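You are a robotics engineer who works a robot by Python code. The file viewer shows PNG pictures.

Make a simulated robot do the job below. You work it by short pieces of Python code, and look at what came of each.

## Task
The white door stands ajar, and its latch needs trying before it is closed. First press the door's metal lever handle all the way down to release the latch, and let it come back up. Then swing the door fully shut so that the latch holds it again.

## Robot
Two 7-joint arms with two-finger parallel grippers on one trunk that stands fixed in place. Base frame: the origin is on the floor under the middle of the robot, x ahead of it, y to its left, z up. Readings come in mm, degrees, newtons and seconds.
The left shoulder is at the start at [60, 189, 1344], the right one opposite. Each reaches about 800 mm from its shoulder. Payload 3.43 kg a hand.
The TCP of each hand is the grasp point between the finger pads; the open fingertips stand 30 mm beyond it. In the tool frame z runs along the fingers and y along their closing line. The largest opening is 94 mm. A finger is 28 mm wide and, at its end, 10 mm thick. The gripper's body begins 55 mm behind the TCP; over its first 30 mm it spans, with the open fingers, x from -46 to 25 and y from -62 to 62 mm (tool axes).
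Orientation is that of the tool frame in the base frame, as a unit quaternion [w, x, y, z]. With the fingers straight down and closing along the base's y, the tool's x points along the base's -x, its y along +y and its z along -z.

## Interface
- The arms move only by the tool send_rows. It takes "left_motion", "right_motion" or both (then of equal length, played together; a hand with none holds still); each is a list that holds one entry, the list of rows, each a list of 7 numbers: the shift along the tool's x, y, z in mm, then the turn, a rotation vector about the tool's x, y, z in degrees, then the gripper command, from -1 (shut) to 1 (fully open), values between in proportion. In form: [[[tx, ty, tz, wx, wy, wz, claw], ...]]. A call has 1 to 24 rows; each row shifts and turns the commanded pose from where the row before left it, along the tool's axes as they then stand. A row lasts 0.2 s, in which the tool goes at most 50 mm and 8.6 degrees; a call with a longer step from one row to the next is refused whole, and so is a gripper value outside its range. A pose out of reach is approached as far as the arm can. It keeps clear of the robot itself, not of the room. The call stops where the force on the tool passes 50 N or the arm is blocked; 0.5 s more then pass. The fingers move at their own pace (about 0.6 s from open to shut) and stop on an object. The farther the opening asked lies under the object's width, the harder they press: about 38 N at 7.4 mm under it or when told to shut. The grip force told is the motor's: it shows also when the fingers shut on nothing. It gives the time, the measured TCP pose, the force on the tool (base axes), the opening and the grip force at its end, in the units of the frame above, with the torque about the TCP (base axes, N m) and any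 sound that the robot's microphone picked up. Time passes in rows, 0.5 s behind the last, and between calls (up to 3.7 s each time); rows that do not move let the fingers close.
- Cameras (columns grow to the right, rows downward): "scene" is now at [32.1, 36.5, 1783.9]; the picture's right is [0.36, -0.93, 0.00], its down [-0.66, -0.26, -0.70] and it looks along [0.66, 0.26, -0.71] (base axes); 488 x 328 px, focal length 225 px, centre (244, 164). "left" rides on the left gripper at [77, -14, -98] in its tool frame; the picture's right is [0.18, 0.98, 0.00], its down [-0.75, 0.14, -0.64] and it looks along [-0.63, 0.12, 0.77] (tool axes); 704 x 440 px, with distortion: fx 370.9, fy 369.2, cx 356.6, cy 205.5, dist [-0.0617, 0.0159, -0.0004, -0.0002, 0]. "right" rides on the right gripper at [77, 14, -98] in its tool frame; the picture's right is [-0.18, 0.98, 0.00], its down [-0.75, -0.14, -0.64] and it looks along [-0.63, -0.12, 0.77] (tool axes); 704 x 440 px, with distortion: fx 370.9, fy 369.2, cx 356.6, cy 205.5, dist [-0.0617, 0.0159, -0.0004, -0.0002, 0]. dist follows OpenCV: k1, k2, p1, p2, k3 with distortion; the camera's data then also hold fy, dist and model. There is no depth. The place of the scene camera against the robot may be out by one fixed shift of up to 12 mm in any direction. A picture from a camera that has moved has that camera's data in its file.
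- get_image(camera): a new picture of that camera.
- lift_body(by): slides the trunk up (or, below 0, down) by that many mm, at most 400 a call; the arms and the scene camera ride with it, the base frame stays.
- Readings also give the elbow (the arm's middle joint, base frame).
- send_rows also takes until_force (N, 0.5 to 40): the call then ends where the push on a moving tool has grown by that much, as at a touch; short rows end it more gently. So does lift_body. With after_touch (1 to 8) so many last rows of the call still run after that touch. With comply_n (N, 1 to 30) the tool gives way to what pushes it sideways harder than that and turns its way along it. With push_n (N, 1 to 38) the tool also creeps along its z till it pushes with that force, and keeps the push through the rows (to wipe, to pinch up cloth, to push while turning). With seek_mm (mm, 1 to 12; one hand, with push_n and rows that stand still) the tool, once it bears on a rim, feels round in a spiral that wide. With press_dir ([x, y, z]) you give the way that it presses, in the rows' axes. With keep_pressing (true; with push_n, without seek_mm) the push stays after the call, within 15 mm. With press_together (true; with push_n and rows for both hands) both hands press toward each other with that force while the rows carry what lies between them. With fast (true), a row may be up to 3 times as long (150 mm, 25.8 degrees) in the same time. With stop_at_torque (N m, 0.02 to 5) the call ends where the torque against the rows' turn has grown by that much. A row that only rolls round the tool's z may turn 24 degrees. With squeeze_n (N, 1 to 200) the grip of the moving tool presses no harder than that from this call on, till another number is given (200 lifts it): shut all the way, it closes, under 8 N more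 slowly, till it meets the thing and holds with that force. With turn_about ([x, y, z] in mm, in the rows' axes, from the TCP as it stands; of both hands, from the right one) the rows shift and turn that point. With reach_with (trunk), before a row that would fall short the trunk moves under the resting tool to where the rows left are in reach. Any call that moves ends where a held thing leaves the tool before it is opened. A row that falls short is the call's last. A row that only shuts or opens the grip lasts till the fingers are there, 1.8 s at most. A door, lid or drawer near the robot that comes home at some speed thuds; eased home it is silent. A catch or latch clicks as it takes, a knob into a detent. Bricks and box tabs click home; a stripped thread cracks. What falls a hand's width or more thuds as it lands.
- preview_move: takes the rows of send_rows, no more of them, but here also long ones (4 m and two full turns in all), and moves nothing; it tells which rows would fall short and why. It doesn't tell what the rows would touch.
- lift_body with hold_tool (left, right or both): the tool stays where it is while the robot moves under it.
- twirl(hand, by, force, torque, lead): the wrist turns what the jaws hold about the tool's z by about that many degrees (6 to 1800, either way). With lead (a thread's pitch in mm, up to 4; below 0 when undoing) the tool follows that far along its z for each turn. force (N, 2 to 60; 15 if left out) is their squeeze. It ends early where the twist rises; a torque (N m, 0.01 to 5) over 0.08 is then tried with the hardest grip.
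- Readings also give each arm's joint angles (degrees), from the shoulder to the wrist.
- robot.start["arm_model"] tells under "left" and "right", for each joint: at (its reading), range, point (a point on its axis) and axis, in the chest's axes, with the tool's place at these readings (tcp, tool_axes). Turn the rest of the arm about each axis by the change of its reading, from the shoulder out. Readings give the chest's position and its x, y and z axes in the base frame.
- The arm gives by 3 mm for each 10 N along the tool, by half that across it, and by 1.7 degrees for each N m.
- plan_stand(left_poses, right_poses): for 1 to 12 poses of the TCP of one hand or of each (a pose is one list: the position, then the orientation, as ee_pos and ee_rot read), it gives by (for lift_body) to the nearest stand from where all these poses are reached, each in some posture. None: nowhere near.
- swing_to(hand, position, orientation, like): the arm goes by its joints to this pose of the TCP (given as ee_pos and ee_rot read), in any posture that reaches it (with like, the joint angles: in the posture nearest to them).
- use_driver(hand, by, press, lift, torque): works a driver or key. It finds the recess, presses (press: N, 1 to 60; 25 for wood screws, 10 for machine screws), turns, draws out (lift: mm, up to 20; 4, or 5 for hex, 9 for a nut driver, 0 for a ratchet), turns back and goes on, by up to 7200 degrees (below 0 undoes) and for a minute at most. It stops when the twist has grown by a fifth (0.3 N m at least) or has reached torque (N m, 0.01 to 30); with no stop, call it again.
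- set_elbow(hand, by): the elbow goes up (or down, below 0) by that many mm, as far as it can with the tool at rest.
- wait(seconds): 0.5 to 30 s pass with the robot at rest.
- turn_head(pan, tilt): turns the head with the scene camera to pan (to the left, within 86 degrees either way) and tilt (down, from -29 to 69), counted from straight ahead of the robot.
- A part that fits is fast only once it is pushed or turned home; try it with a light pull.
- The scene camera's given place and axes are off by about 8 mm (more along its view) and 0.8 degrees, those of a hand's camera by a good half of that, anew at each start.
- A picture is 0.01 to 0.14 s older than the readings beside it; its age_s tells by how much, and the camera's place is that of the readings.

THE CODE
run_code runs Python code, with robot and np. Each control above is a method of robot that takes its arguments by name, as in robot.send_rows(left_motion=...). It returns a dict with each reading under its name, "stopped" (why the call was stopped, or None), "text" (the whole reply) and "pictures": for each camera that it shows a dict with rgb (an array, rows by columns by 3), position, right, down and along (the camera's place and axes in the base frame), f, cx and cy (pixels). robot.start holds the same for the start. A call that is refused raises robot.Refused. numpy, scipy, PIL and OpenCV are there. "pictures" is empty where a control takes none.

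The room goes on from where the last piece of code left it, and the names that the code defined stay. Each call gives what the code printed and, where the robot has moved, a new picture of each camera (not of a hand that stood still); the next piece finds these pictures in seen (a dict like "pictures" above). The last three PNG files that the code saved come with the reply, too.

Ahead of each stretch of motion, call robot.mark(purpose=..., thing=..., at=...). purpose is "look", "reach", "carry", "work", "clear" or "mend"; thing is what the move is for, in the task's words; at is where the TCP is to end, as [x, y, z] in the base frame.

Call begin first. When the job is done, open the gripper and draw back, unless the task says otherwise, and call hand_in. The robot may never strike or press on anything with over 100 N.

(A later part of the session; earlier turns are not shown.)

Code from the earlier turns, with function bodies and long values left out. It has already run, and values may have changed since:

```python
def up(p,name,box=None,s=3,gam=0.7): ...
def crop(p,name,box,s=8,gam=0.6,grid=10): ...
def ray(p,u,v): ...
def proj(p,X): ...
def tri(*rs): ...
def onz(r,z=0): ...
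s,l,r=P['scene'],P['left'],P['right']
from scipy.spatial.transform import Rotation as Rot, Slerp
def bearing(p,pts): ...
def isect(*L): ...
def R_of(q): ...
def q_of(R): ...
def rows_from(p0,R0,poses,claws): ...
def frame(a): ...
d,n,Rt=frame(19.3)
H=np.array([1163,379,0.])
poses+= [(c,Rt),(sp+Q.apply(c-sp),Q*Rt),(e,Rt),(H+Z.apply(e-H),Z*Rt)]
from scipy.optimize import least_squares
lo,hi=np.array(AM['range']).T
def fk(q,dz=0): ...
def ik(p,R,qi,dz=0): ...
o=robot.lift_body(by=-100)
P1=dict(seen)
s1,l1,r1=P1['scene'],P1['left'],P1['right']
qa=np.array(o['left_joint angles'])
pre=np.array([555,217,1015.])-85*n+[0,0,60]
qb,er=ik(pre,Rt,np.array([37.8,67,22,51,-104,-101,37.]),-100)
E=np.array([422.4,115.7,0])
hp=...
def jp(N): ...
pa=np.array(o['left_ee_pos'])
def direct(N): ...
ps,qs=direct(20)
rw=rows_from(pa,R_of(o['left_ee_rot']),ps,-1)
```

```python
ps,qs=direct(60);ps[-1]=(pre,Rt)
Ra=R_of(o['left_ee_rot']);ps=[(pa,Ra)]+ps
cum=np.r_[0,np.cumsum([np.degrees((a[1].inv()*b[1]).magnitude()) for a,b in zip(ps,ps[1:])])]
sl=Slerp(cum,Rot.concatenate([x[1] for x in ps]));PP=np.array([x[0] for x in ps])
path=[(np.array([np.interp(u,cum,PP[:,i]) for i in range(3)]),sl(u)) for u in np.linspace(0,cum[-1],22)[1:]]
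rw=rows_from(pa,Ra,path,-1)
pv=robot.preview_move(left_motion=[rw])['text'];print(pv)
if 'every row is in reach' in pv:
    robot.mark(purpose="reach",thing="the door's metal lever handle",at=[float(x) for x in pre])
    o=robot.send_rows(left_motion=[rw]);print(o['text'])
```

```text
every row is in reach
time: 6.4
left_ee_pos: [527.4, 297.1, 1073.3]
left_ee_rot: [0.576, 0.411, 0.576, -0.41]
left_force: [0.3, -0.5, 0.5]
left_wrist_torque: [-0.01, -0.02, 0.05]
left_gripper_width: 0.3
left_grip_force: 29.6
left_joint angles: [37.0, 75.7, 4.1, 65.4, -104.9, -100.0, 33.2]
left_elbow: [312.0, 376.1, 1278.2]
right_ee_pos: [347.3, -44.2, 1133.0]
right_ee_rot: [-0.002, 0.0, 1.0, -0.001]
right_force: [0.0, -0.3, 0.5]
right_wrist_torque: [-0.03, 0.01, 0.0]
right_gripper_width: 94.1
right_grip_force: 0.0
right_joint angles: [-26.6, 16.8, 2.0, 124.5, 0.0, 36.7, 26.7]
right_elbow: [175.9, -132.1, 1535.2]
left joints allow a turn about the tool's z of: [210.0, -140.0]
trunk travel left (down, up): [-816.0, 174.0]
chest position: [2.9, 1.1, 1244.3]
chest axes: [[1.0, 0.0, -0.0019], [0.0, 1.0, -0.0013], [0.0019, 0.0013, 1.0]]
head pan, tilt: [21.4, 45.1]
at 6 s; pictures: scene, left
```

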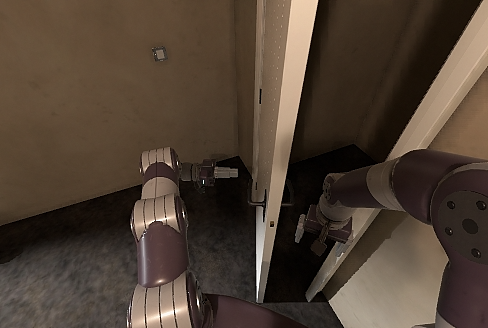

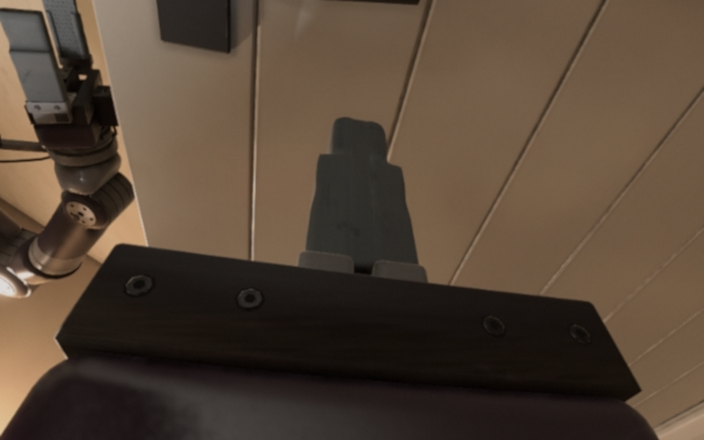

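```python
P2=dict(seen);l2=P2['left'];s2=P2['scene']
print(l2['position'])
print('proj tip top',proj(l2,[[581,225,1024],[586,228,1024],[520,206,1024]]))
def ondoor(rr,off=0,E_=None,n_=None):
    E_=E if E_ is None else E_; n_=n if n_ is None else n_
    oo,dd=rr;return oo+dd*((E_-off*n_-oo)@n_)/(dd@n_)
def dc(X): X=np.array(X)-E; return np.array([X@d,-X@n,X[2]])
print('edge',dc(ondoor(ray(l2,93,0))),dc(ondoor(ray(l2,148,245))))
print('plate',dc(ondoor(ray(l2,161,40),6)),dc(ondoor(ray(l2,229,52),6)))
print('bend',dc([468,190,1016]),'tip',dc([581,225.4,1015]),'hinge',dc(H),'bolt',dc([424,93,997]))
print('tip top',dc(tri(ray(l2,419,4),ray(l,284,237.5))[0]),tri(ray(l2,419,4),ray(l,284,237.5)))
for off in (50,55,60):
    print(off,dc(ondoor(ray(l2,419,4),off)),[dc(ondoor(ray(l,*u),off)) for u in((262,175),(272,202),(283,233))],[dc(ondoor(ray(r,*u),off)) for u in((627,125),(631,150))])
for z in (1010,1015,1020):
    print('neck',z,dc(onz(ray(l,236,160.5),z)),dc(onz(ray(r,595,117),z)),dc(onz(ray(l1,216,223),z)),dc(onz(ray(r1,660,181),z)))
crop(l2,'l.png',(140,0,460,140),s=4,grid=20)
crop(r1,'r.png',(520,90,704,260),s=5,grid=20)
crop(s2,'s.png',(190,140,320,250),s=8)
```

```text
[480.8 385.6 997.7]
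proj tip top [[437.8   0.1]
 [450.4   3.3]
 [294.8 -29.2]]
edge [   0.3   -0.  1065.8] [  -1.9    0.  1274.5]
plate [  40.     6.  1080.5] [  80.5    6.  1080.9]
bend [  67.6   55.1 1016. ] tip [ 185.9   51.1 1015. ] hinge [786.    3.7   0. ] bolt [ -6. -22. 997.]
tip top [ 176.7   54.4 1026.1] (array([ 571.2,  225.4, 1026.1]), [0.8, 0.8])
50 [ 178.1   50.  1027.3] [array([  92.5,   50. , 1009.1]), array([ 131.1,   50. , 1010.3]), array([ 179.6,   50. , 1013.4])] [array([  65.7,   50. , 1030.5]), array([  94.8,   50. , 1032.9])]
55 [ 177.2   55.  1026.5] [array([  84.7,   55. , 1021.2]), array([ 121.9,   55. , 1022.3]), array([ 168.7,   55. , 1025.4])] [array([  75.1,   55. , 1019.6]), array([ 105.2,   55. , 1022.1])]
60 [ 176.3   60.  1025.7] [array([  76.9,   60. , 1033.3]), array([ 112.7,   60. , 1034.3]), array([ 157.8,   60. , 1037.3])] [array([  84.4,   60. , 1008.7]), array([ 115.6,   60. , 1011.3])]
neck 1010 [  69.    28.3 1010. ] [  58.4   32.1 1010. ] [  68.1   35.9 1010. ] [  65.2   33.7 1010. ]
neck 1015 [  66.1   30.7 1015. ] [  54.5   30.3 1015. ] [  64.    39.2 1015. ] [  59.5   31.  1015. ]
neck 1020 [  63.2   33.1 1020. ] [  50.6   28.4 1020. ] [  59.8   42.4 1020. ] [  53.7   28.3 1020. ]
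at 6 s; pictures: l.png, r.png, s.png
```

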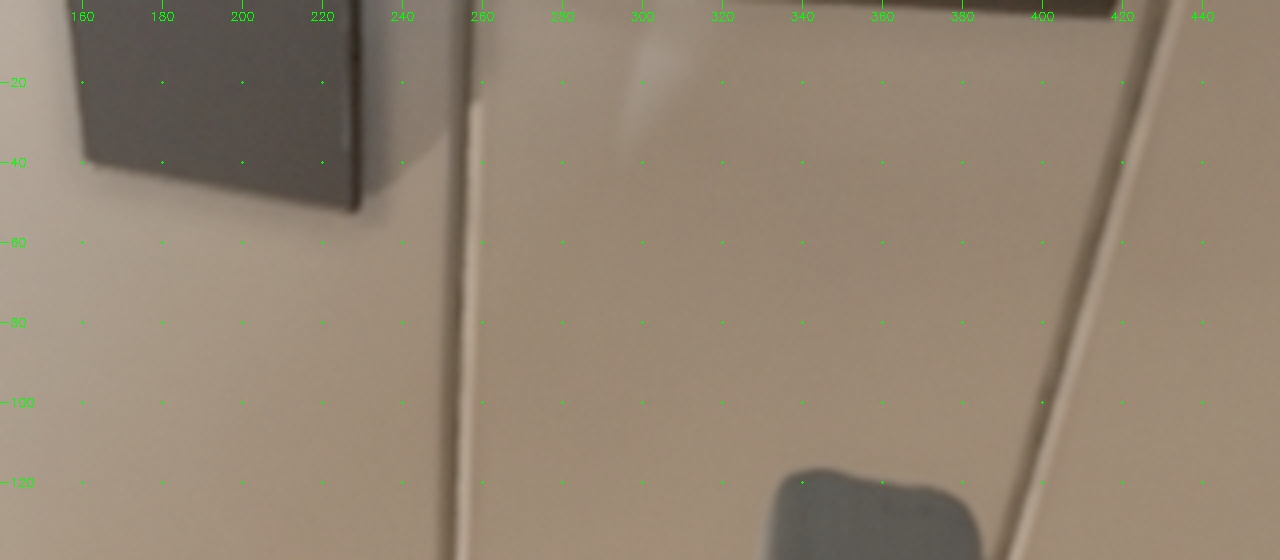

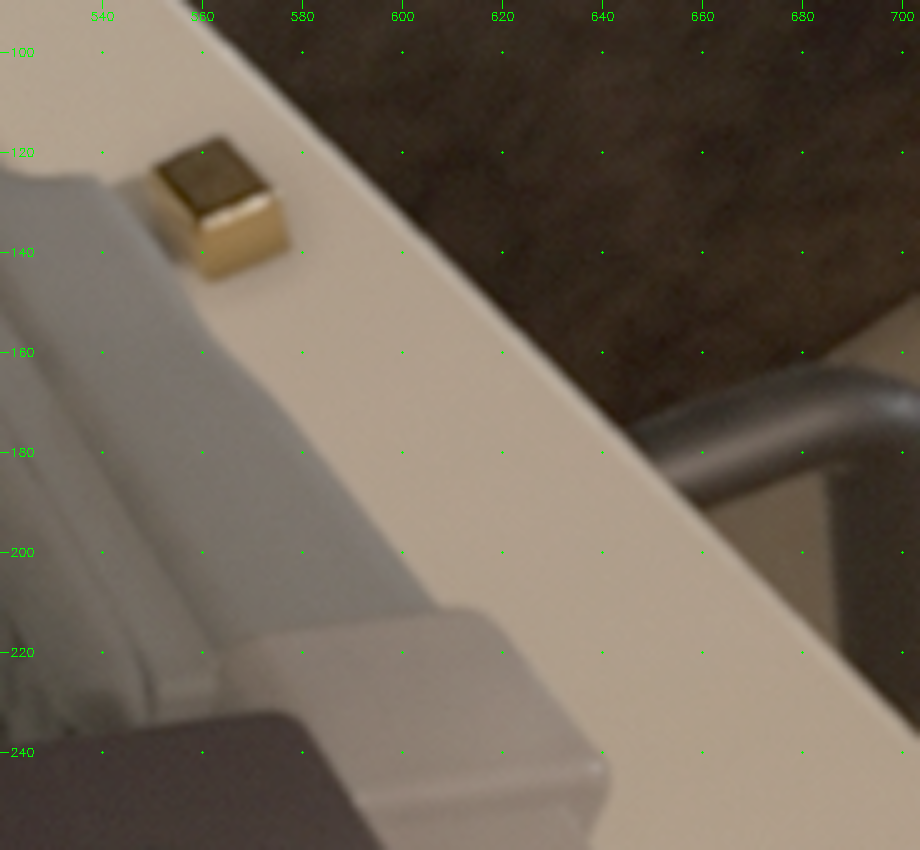

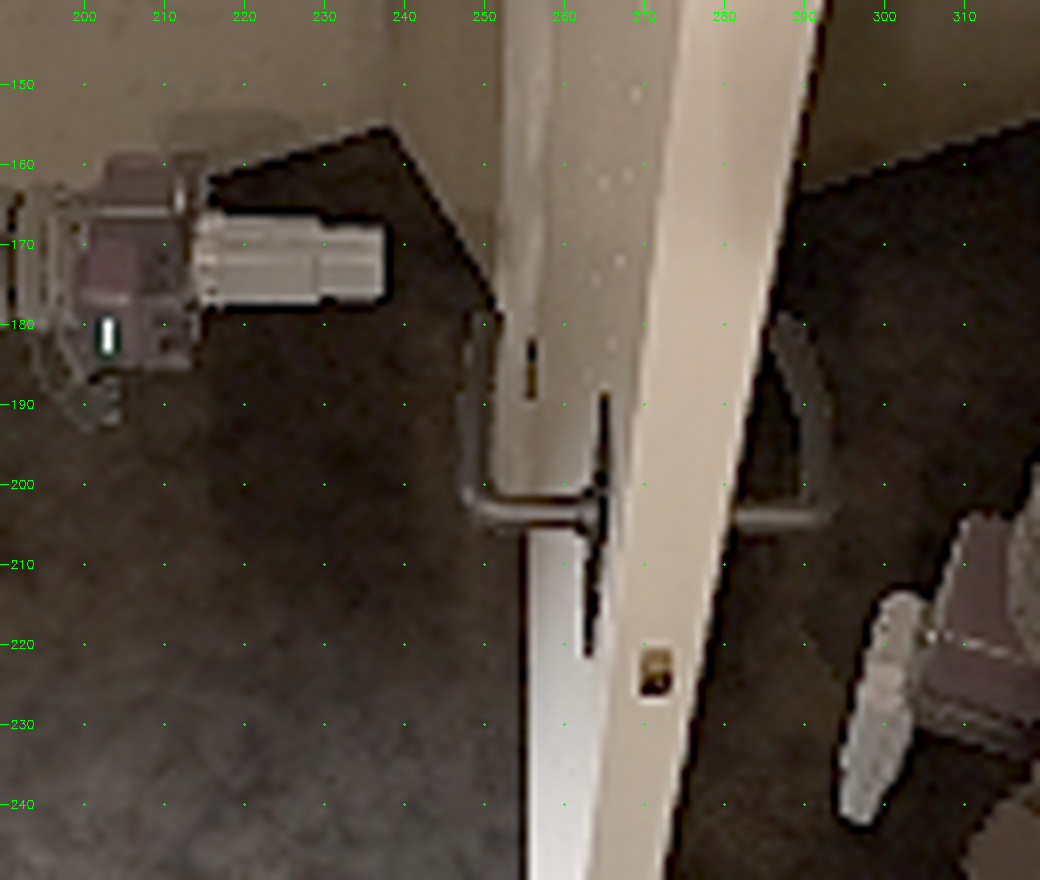

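```python
def W(a,off,z): return E+a*d-off*n+np.array([0,0,z])
def brief(o):
    print('stop:',o['stopped'],'| pos',o['left_ee_pos'],'door coords',dc(o['left_ee_pos']),'F',o['left_force'],'T',o['left_wrist_torque'],'q',o['left_joint angles'])
    for k in o:
        if 'sound' in k or 'hear' in k: print(k,o[k])
above=W(151,54,1048)
mid=above+np.array([0,0,25])-10*n
path=[((1-t)**2*pre+2*t*(1-t)*mid+t*t*above,Rt) for t in np.linspace(0,1,8)[1:]]
rw=rows_from(pre,Rt,path,-1)
robot.mark(purpose="reach",thing="the door's metal lever handle",at=[float(x) for x in above])
o=robot.send_rows(left_motion=[rw]);brief(o);print(o['left_ee_rot'])
```

```text
stop: None | pos [546.6, 215.5, 1047.8] door coords [ 150.2   53.1 1047.8] F [-0.4, 0.3, -1.2] T [0.01, 0.0, 0.0] q [27.7, 74.5, 8.1, 69.9, -97.4, -93.8, 27.1]
[0.578, 0.409, 0.576, -0.408]
at 9 s; pictures: scene, left
```

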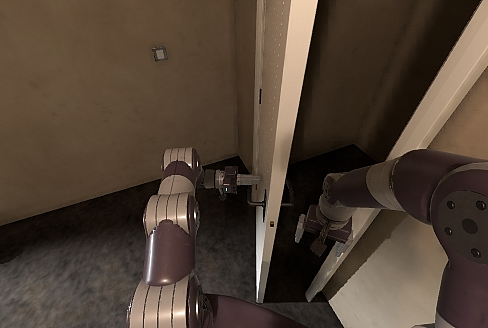

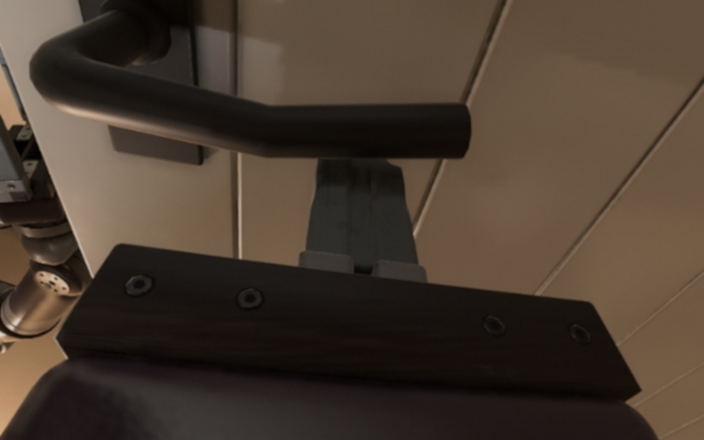

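```python
l3=seen['left']
for nm,rs in dict(tip=[ray(l3,465,131),ray(l,283.5,234)],kink=[ray(l3,268,131),ray(l,272,202)],bend=[ray(l3,62,70),ray(l,257,161),ray(l1,236,226),ray(r,623,114)],
   plate1=[ray(l3,113,150),ray(l2,161,40)],plate2=[ray(l3,200,165),ray(l2,227,52)]).items():
    X,e_=tri(*rs);print(nm,dc(X),e_)
print('rose',dc(ondoor(ray(l3,128,35),12)))
```

```text
tip [ 177.9   51.5 1016.8] [0.3, 0.3]
kink [ 120.2   56.  1024.7] [0.1, 0.1]
bend [  66.9   55.3 1016.3] [1.3, 2.6, 1.8, 2.7]
plate1 [  34.8   -4.5 1084.1] [0.4, 0.4]
plate2 [  77.1   -3.1 1084.4] [0.4, 0.4]
rose [  61.6   12.  1019.8]
at 9 s; pictures: none, as the robot has not moved
```

```python
sp=W(60,54,1018)
def arc(a):
    Q=Rot.from_rotvec(-n*np.radians(a));return sp+Q.apply(above-sp),Q*Rt
rw=rows_from(above,Rt,[arc(a) for a in np.arange(3,25,3)],-1)
robot.mark(purpose="work",thing="the door's metal lever handle",at=[float(x) for x in arc(24)[0]])
o=robot.send_rows(left_motion=[rw],until_force=30);brief(o);print(o['text'])
up(robot.get_image(camera='right')['pictures']['right'],'r.png',box=(440,40,704,300),s=3)
```

```text
stop: None | pos [550.4, 215.7, 1009.6] door coords [ 153.9   52.1 1009.6] F [1.0, -0.2, 3.5] T [0.0, 0.09, 0.01] q [27.6, 83.6, 5.2, 62.8, -97.6, -94.2, 52.0]
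time: 10.8
left_ee_pos: [550.4, 215.7, 1009.6]
left_ee_rot: [0.478, 0.284, 0.647, -0.522]
left_force: [1.0, -0.2, 3.5]
left_wrist_torque: [0.0, 0.09, 0.01]
left_gripper_width: 0.3
left_grip_force: 29.8
left_joint angles: [27.6, 83.6, 5.2, 62.8, -97.6, -94.2, 52.0]
left_elbow: [342.3, 334.0, 1230.1]
right_ee_pos: [347.1, -44.4, 1133.0]
right_ee_rot: [-0.002, 0.0, 1.0, -0.001]
right_force: [0.2, -0.7, 0.6]
right_wrist_torque: [0.01, -0.01, 0.0]
right_gripper_width: 94.1
right_grip_force: 0.0
right_joint angles: [-26.7, 16.9, 2.0, 124.4, -0.1, 36.7, 26.8]
right_elbow: [175.9, -132.1, 1535.2]
left joints allow a turn about the tool's z of: [230.0, -120.0]
trunk travel left (down, up): [-816.0, 174.0]
chest position: [2.7, 0.6, 1244.3]
chest axes: [[1.0, 0.0, -0.0017], [0.0, 1.0, -0.0009], [0.0017, 0.0009, 1.0]]
head pan, tilt: [21.4, 45.1]
at 11 s; pictures: scene, left, r.png
```

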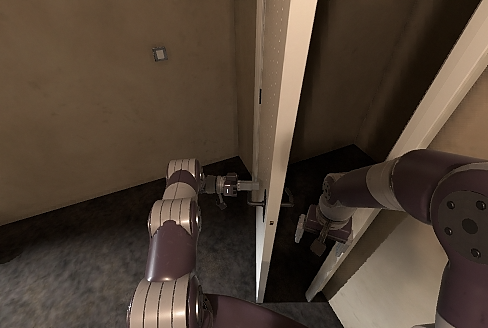

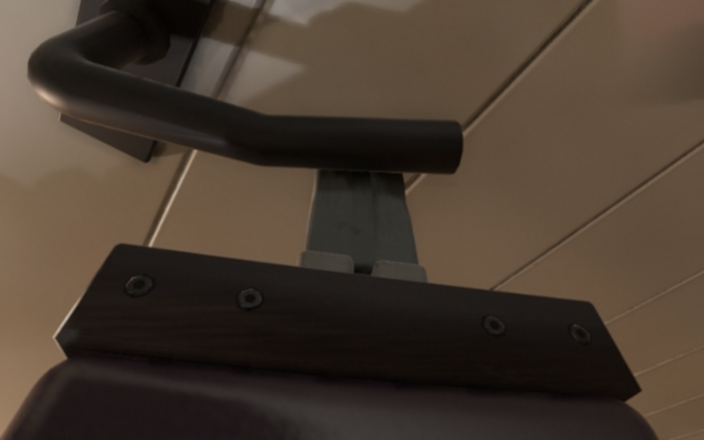

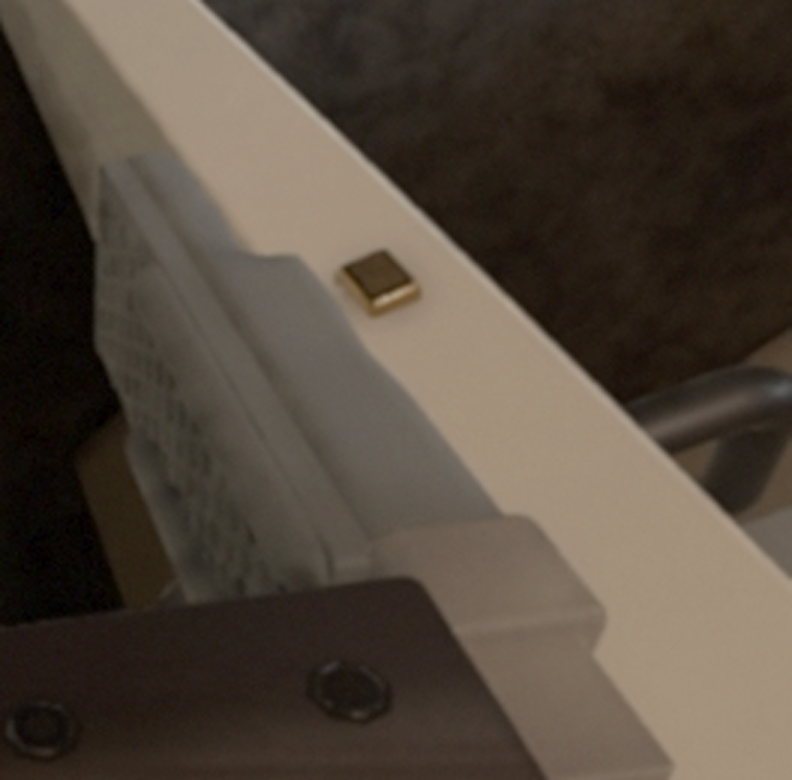

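```python
rw=rows_from(*arc(24),[arc(a) for a in np.arange(26,62,2)],-1)
robot.mark(purpose="work",thing="the door's metal lever handle",at=[float(x) for x in arc(42)[0]])
o=robot.send_rows(left_motion=[rw],until_force=9);brief(o)
ang=np.degrees((R_of(o['left_ee_rot'])*Rt.inv()).as_rotvec())@(-n);print('roll',ang);print(o['text'][:400])
up(robot.get_image(camera='right')['pictures']['right'],'r.png',box=(440,40,704,300),s=3)
```

```text
stop: stopped in row 13 (left hand): the force on the tool changed by as much as was asked; the commanded pose now lies on the row's line, as far along as the tool got | pos [543.2, 214.7, 979.0] door coords [146.7  53.5 979. ] F [2.2, -0.9, 3.7] T [0.0, 0.06, 0.01] q [27.8, 88.6, 4.2, 60.4, -97.8, -93.7, 72.5]
roll 46.14138388783097
time: 13.9
left_ee_pos: [543.2, 214.7, 979.0]
left_ee_rot: [0.369, 0.151, 0.692, -0.601]
left_force: [2.2, -0.9, 3.7]
left_wrist_torque: [0.0, 0.06, 0.01]
left_gripper_width: 0.3
left_grip_force: 30.1
left_joint angles: [27.8, 88.6, 4.2, 60.4, -97.8, -93.7, 72.5]
left_elbow: [336.2, 335.3, 1205.3]
right_ee_pos: [347.0, -44.5, 1133.0]
right_ee_rot: [-0.002, 0.0, 1.0, -0.001]
right_force: [0.6, 0.4,
at 14 s; pictures: scene, left, r.png
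```

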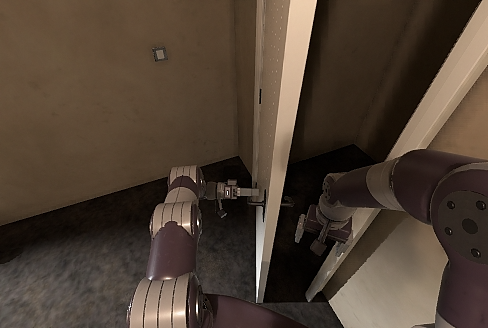

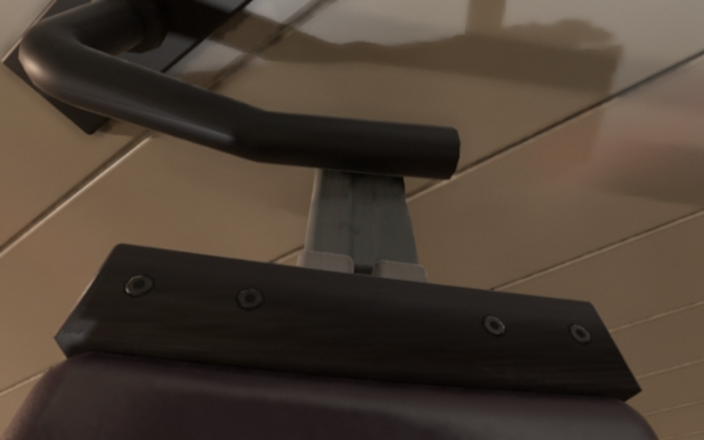

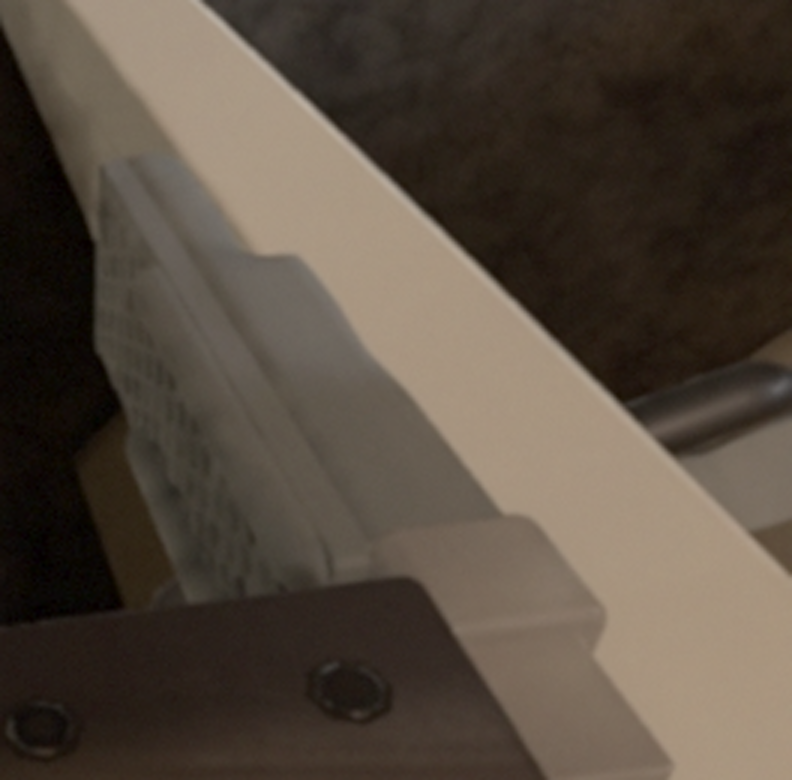

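```python
pc=np.array(o['left_ee_pos']);Rc=R_of(o['left_ee_rot'])
ready=W(151,41,1066)
path=[arc(a) for a in np.linspace(ang,0,11)[1:]]+[(W(151,52,1056),Rt),(W(151,47,1063),Rt),(ready,Rt)]
robot.mark(purpose="work",thing="the door's metal lever handle",at=[float(x) for x in ready])
o=robot.send_rows(left_motion=[rows_from(pc,Rc,path,-1)]);brief(o);print(o['left_ee_rot'])
r4=robot.get_image(camera='right')['pictures']['right'];up(r4,'r.png',s=2)
```

```text
stop: None | pos [550.0, 203.8, 1062.7] door coords [ 149.5   41.  1062.7] F [-1.5, -0.2, -0.7] T [0.01, 0.03, -0.01] q [26.3, 70.6, 10.3, 71.2, -96.1, -93.2, 27.5]
heard thud
[0.577, 0.409, 0.577, -0.409]
at 17 s; pictures: scene, left, r.png
```

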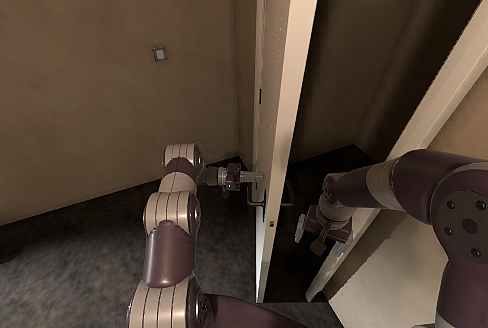

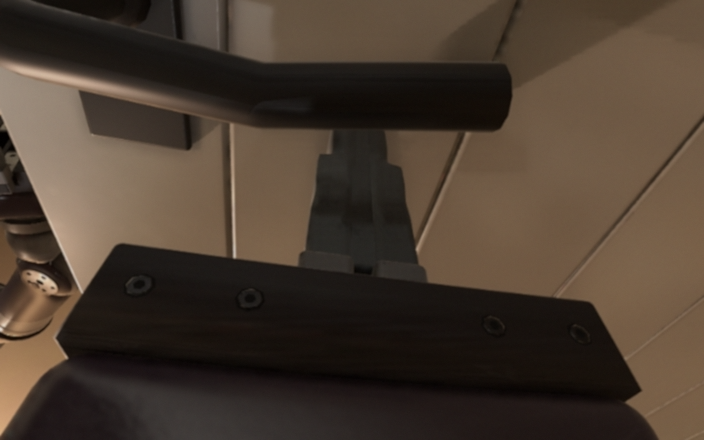

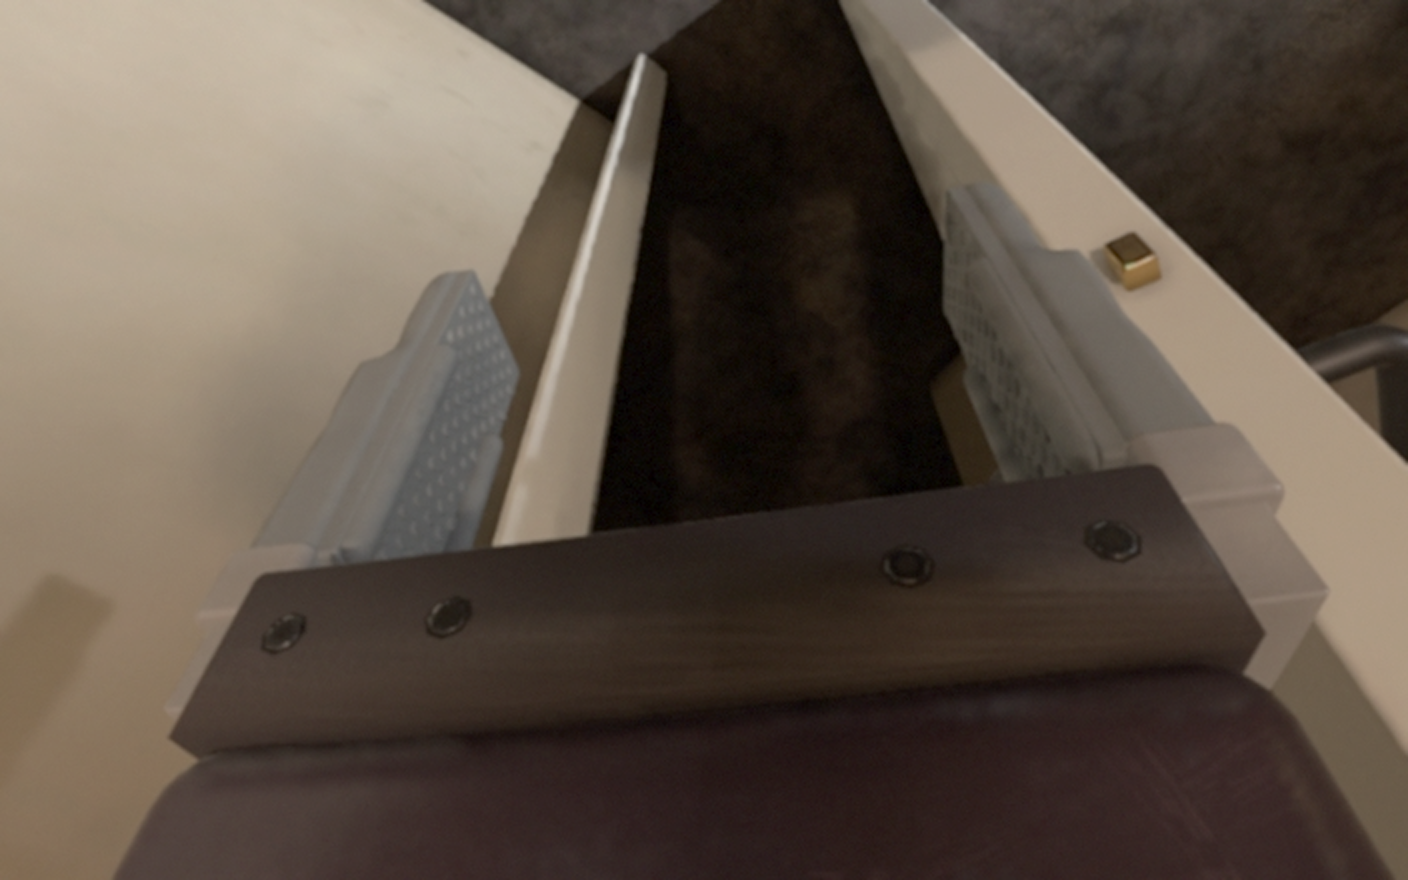

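```python
touch=W(151,28,1066)
def swing(a):
    Z=Rot.from_rotvec([0,0,np.radians(a)]);return H+Z.apply(touch-H),Z*Rt
steps=np.array([.4,.55,.7,.85,1,1.1,1.2,1.2,1.2,1.2,1.2,1.2,1.2,1.2,1.1,1,.9,.8,.7,.55,.4])
angs=np.cumsum(steps);print(angs[-1])
path=[(W(151,x,1066),Rt) for x in (36,32,28)]+[swing(a) for a in angs]
pv=robot.preview_move(left_motion=[rows_from(ready,Rt,[swing(a) for a in range(0,29,2)],-1)])['text'];print(pv)
if 'every row is in reach' in pv:
    robot.mark(purpose="work",thing="the white door",at=[float(x) for x in path[-1][0]])
    o=robot.send_rows(left_motion=[rows_from(ready,Rt,path,-1)]);brief(o)
    r5=robot.get_image(camera='right')['pictures']['right'];up(r5,'r.png',s=2)
```

```text
19.649999999999995
every row is in reach
stop: None | pos [652.0, -1.3, 1065.3] door coords [ 178.  -186.3 1065.3] F [0.3, 0.0, -0.4] T [0.0, -0.02, -0.01] q [-3.9, 68.8, 12.7, 71.8, -50.3, -72.4, 19.9]
at 23 s; pictures: scene, left, r.png
```

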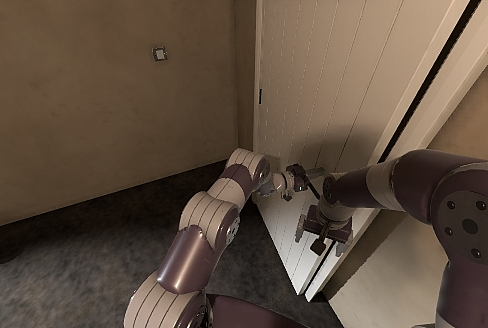

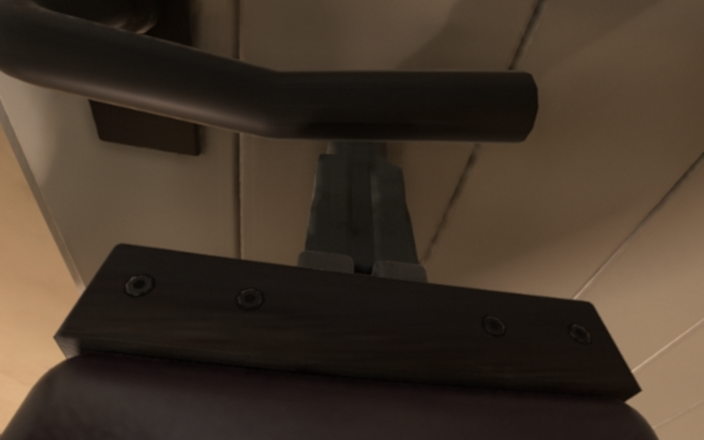

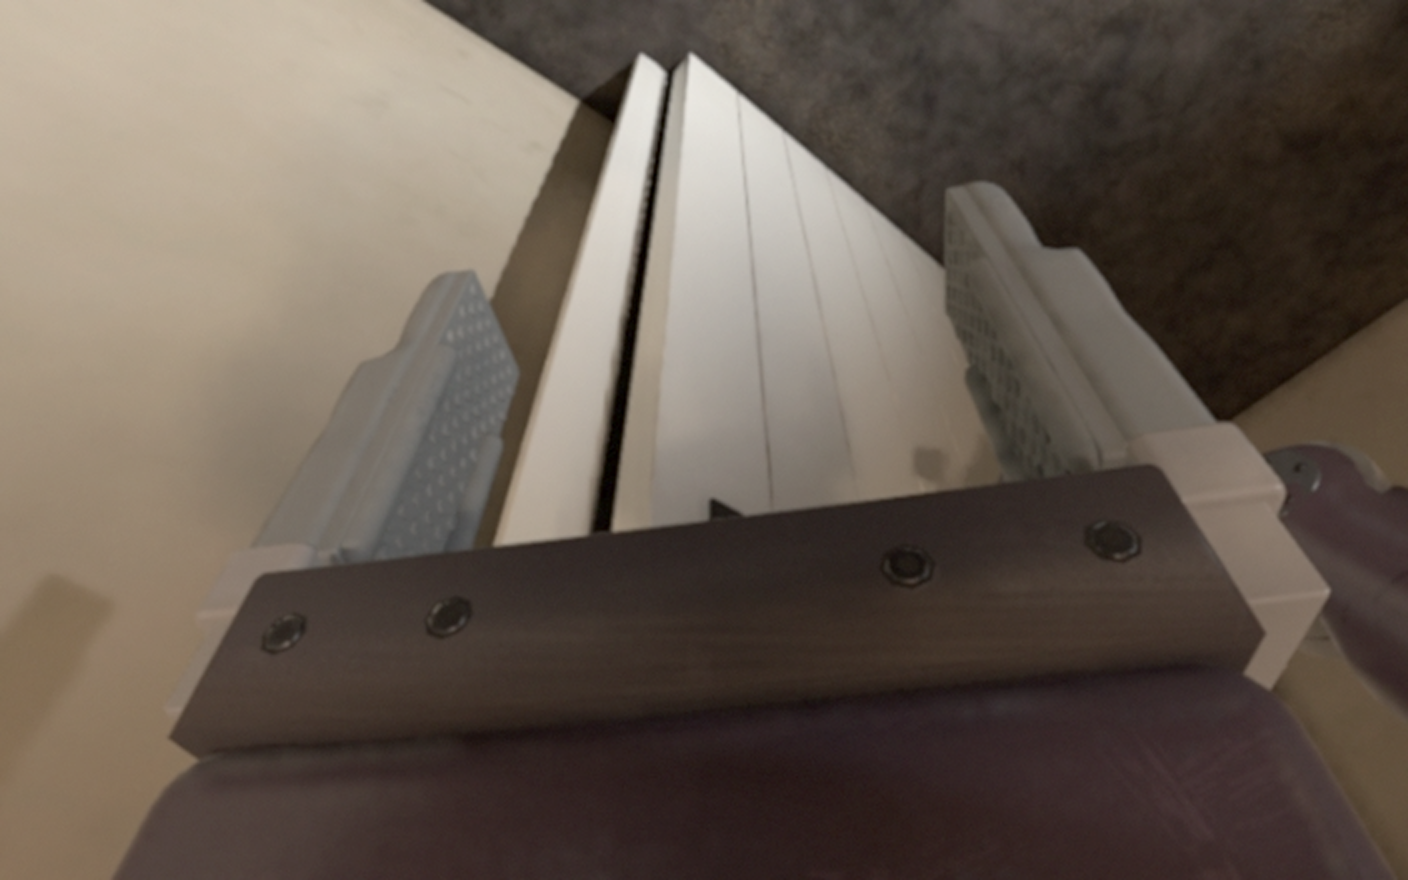

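```python
a0=angs[-1]
path=[swing(a0+0.35*i) for i in range(1,25)]
robot.mark(purpose="work",thing="the white door",at=[float(x) for x in swing(25.5)[0]])
o=robot.send_rows(left_motion=[rows_from(*swing(a0),path,-1)],until_force=22);brief(o);print(o['text'])
def doorang(p):
    v=np.array(p)-H;u=touch-H;return np.degrees(np.arctan2(u[0]*v[1]-u[1]*v[0],u[:2]@v[:2]))
print(doorang(o['left_ee_pos']))
r6=robot.get_image(camera='right')['pictures']['right'];up(r6,'r.png',s=2)
```

```text
stop: stopped in row 14 (left hand): the force on the tool changed by as much as was asked; the commanded pose now lies on the row's line, as far along as the tool got | pos [677.6, -32.0, 1064.7] door coords [ 192.  -223.7 1064.7] F [-5.0, 2.9, 2.2] T [0.03, -0.02, 0.02] q [-8.6, 72.0, 10.7, 66.4, -42.2, -66.2, 19.9]
time: 26.2
left_ee_pos: [677.6, -32.0, 1064.7]
left_ee_rot: [0.65, 0.281, 0.649, -0.279]
left_force: [-5.0, 2.9, 2.2]
left_wrist_torque: [0.03, -0.02, 0.02]
left_gripper_width: 0.3
left_grip_force: 29.4
left_joint angles: [-8.6, 72.0, 10.7, 66.4, -42.2, -66.2, 19.9]
left_elbow: [371.0, 142.1, 1280.2]
right_ee_pos: [347.3, -45.3, 1133.8]
right_ee_rot: [-0.002, 0.001, 1.0, -0.001]
right_force: [-0.1, 0.4, 0.4]
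right_wrist_torque: [-0.03, -0.02, -0.01]
right_gripper_width: 94.1
right_grip_force: 0.1
right_joint angles: [-26.6, 17.1, 2.0, 124.2, 0.0, 36.8, 26.6]
right_elbow: [176.0, -131.4, 1531.4]
left joints allow a turn about the tool's z of: [190.0, -150.0]
trunk travel left (down, up): [-817.0, 173.0]
chest position: [-0.3, 1.4, 1244.4]
chest axes: [[1.0, -0.0004, -0.0003], [0.0004, 1.0, -0.001], [0.0003, 0.001, 1.0]]
head pan, tilt: [21.4, 45.1]
stopped in row 14 (left hand): the force on the tool changed by as much as was asked; the commanded pose now lies on the row's line, as far along as the tool got
23.144752248973358
at 26 s; pictures: scene, left, r.png
```

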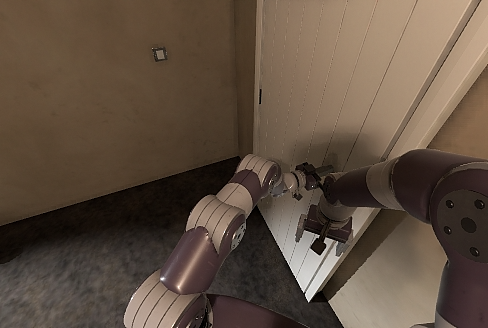

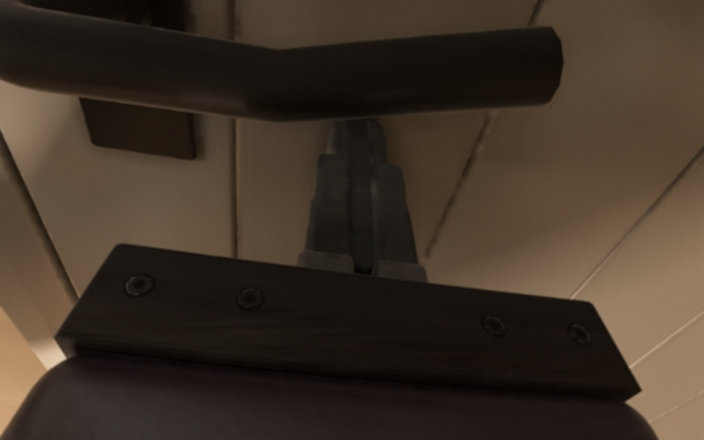

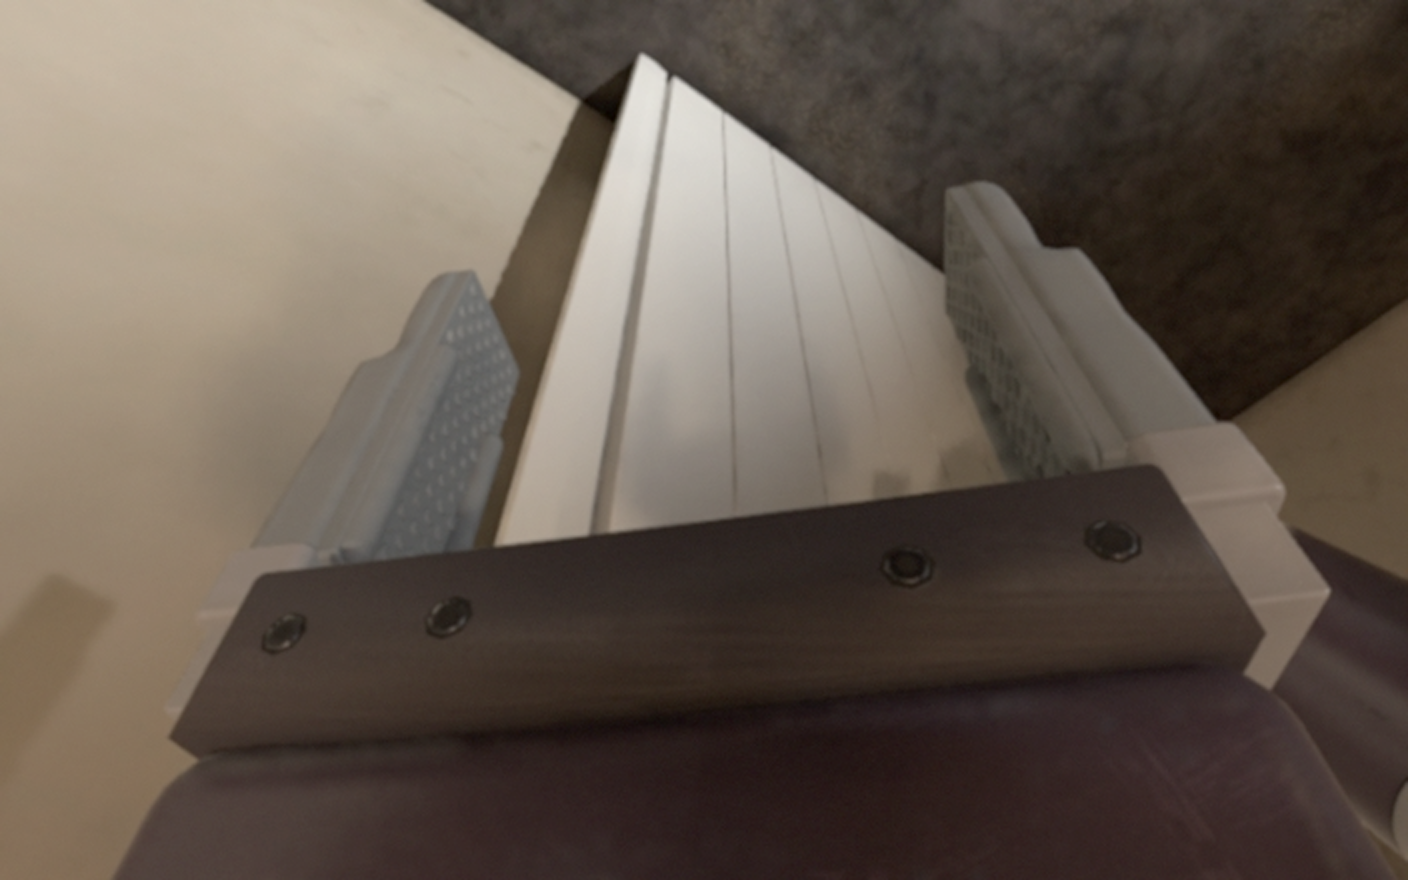

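```python
a1=doorang(o['left_ee_pos'])
path=[swing(a1+0.28*i) for i in range(1,13)]
robot.mark(purpose="work",thing="the white door",at=[float(x) for x in swing(24.7)[0]])
o=robot.send_rows(left_motion=[rows_from(*swing(a1),path,-1)],until_force=38);brief(o);print(o['text'])
print(doorang(o['left_ee_pos']))
r7=robot.get_image(camera='right')['pictures']['right'];up(r7,'r.png',s=2)
```

```text
stop: stopped in row 9 (left hand): the force on the tool changed by as much as was asked; the commanded pose now lies on the row's line, as far along as the tool got | pos [681.0, -37.0, 1064.3] door coords [ 193.6 -229.6 1064.3] F [-13.2, 12.0, 6.8] T [0.0, -0.03, -0.15] q [-9.9, 72.7, 10.8, 65.3, -39.1, -64.8, 19.0]
time: 28.6
left_ee_pos: [681.0, -37.0, 1064.3]
left_ee_rot: [0.656, 0.269, 0.652, -0.269]
left_force: [-13.2, 12.0, 6.8]
left_wrist_torque: [0.0, -0.03, -0.15]
left_gripper_width: 0.3
left_grip_force: 29.6
left_joint angles: [-9.9, 72.7, 10.8, 65.3, -39.1, -64.8, 19.0]
left_elbow: [366.8, 133.7, 1274.8]
right_ee_pos: [345.2, -44.0, 1134.2]
right_ee_rot: [0.0, 0.0, 1.0, -0.003]
right_force: [0.5, 0.6, 0.2]
right_wrist_torque: [0.0, -0.02, -0.01]
right_gripper_width: 94.1
right_grip_force: 0.1
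right_joint angles: [-26.5, 17.1, 2.1, 124.3, 0.0, 36.6, 26.5]
right_elbow: [176.5, -129.7, 1538.0]
left joints allow a turn about the tool's z of: [190.0, -150.0]
trunk travel left (down, up): [-817.0, 173.0]
chest position: [-1.9, 3.1, 1245.2]
chest axes: [[1.0, -0.0006, 0.0018], [0.0007, 1.0, -0.0027], [-0.0018, 0.0027, 1.0]]
head pan, tilt: [21.4, 45.1]
stopped in row 9 (left hand): the force on the tool changed by as much as was asked; the commanded pose now lies on the row's line, as far along as the tool got
23.685859854732385
at 29 s; pictures: scene, left, r.png
```

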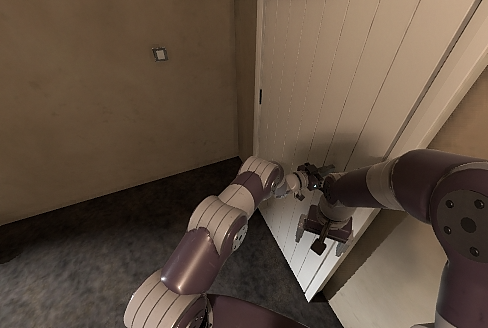

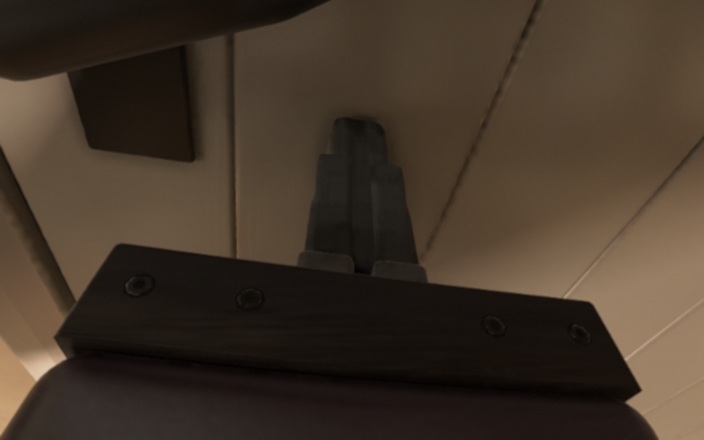

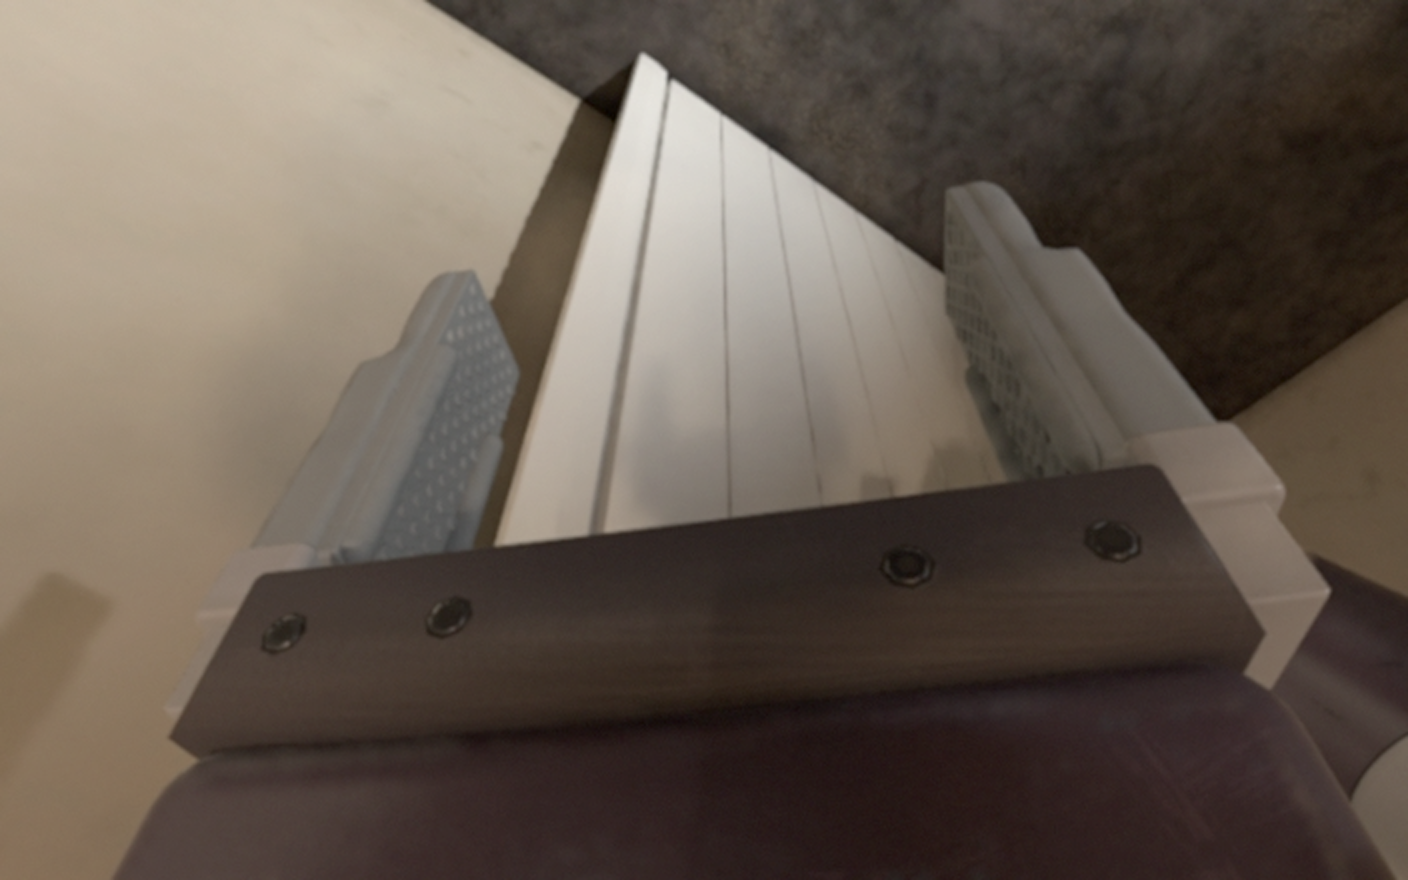

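```python
l7=seen['left']
def dframe(a):
    Z=Rot.from_rotvec([0,0,np.radians(a)]);return H+Z.apply(E-H),Z.apply(d),Z.apply(n)
E7,d7,n7=dframe(23.85)
def dc7(X): X=np.array(X)-E7; return np.array([X@d7,-X@n7,X[2]])
for u in [(70,71),(185,46),(282,22),(330,0)]:
    x=dc7(ondoor(ray(l7,*u),58,E7,n7));print(x,np.degrees(np.arctan2(x[2]-1018,x[0]-60)))
for u in [(110,125),(270,157),(460,158)]:
    x=dc(ondoor(ray(l3,*u),58));print('rest',x,np.degrees(np.arctan2(x[2]-1018,x[0]-60)))
print('casing foot',dc7(onz(ray(r7,322,26))),dc7(onz(ray(r7,333.5,36))),'door foot',dc7(onz(ray(r7,336,40),8)),dc7(onz(ray(r7,471,136),8)))
crop(r7,'r.png',(280,10,400,110),s=8)
crop(seen['scene'],'s.png',(240,130,400,320),s=6)
```

```text
[  83.9   58.  1020.4] 5.627794340597204
[ 106.1   58.  1012.3] -7.034159316698511
[ 123.3   58.  1005.4] -11.279884306026373
[ 131.1   58.  1000.4] -13.874633044865957
rest [  76.3   58.  1029.4] 34.92644125146366
rest [ 121.5   58.  1032.2] 12.991619025926907
rest [ 176.6   58.  1022.3] 2.119585390906614
casing foot [-55.9   7.2   0. ] [-10.    3.4   0. ] door foot [2.3 0.  8. ] [603.7  15.    8. ]
at 29 s; pictures: r.png, s.png
```

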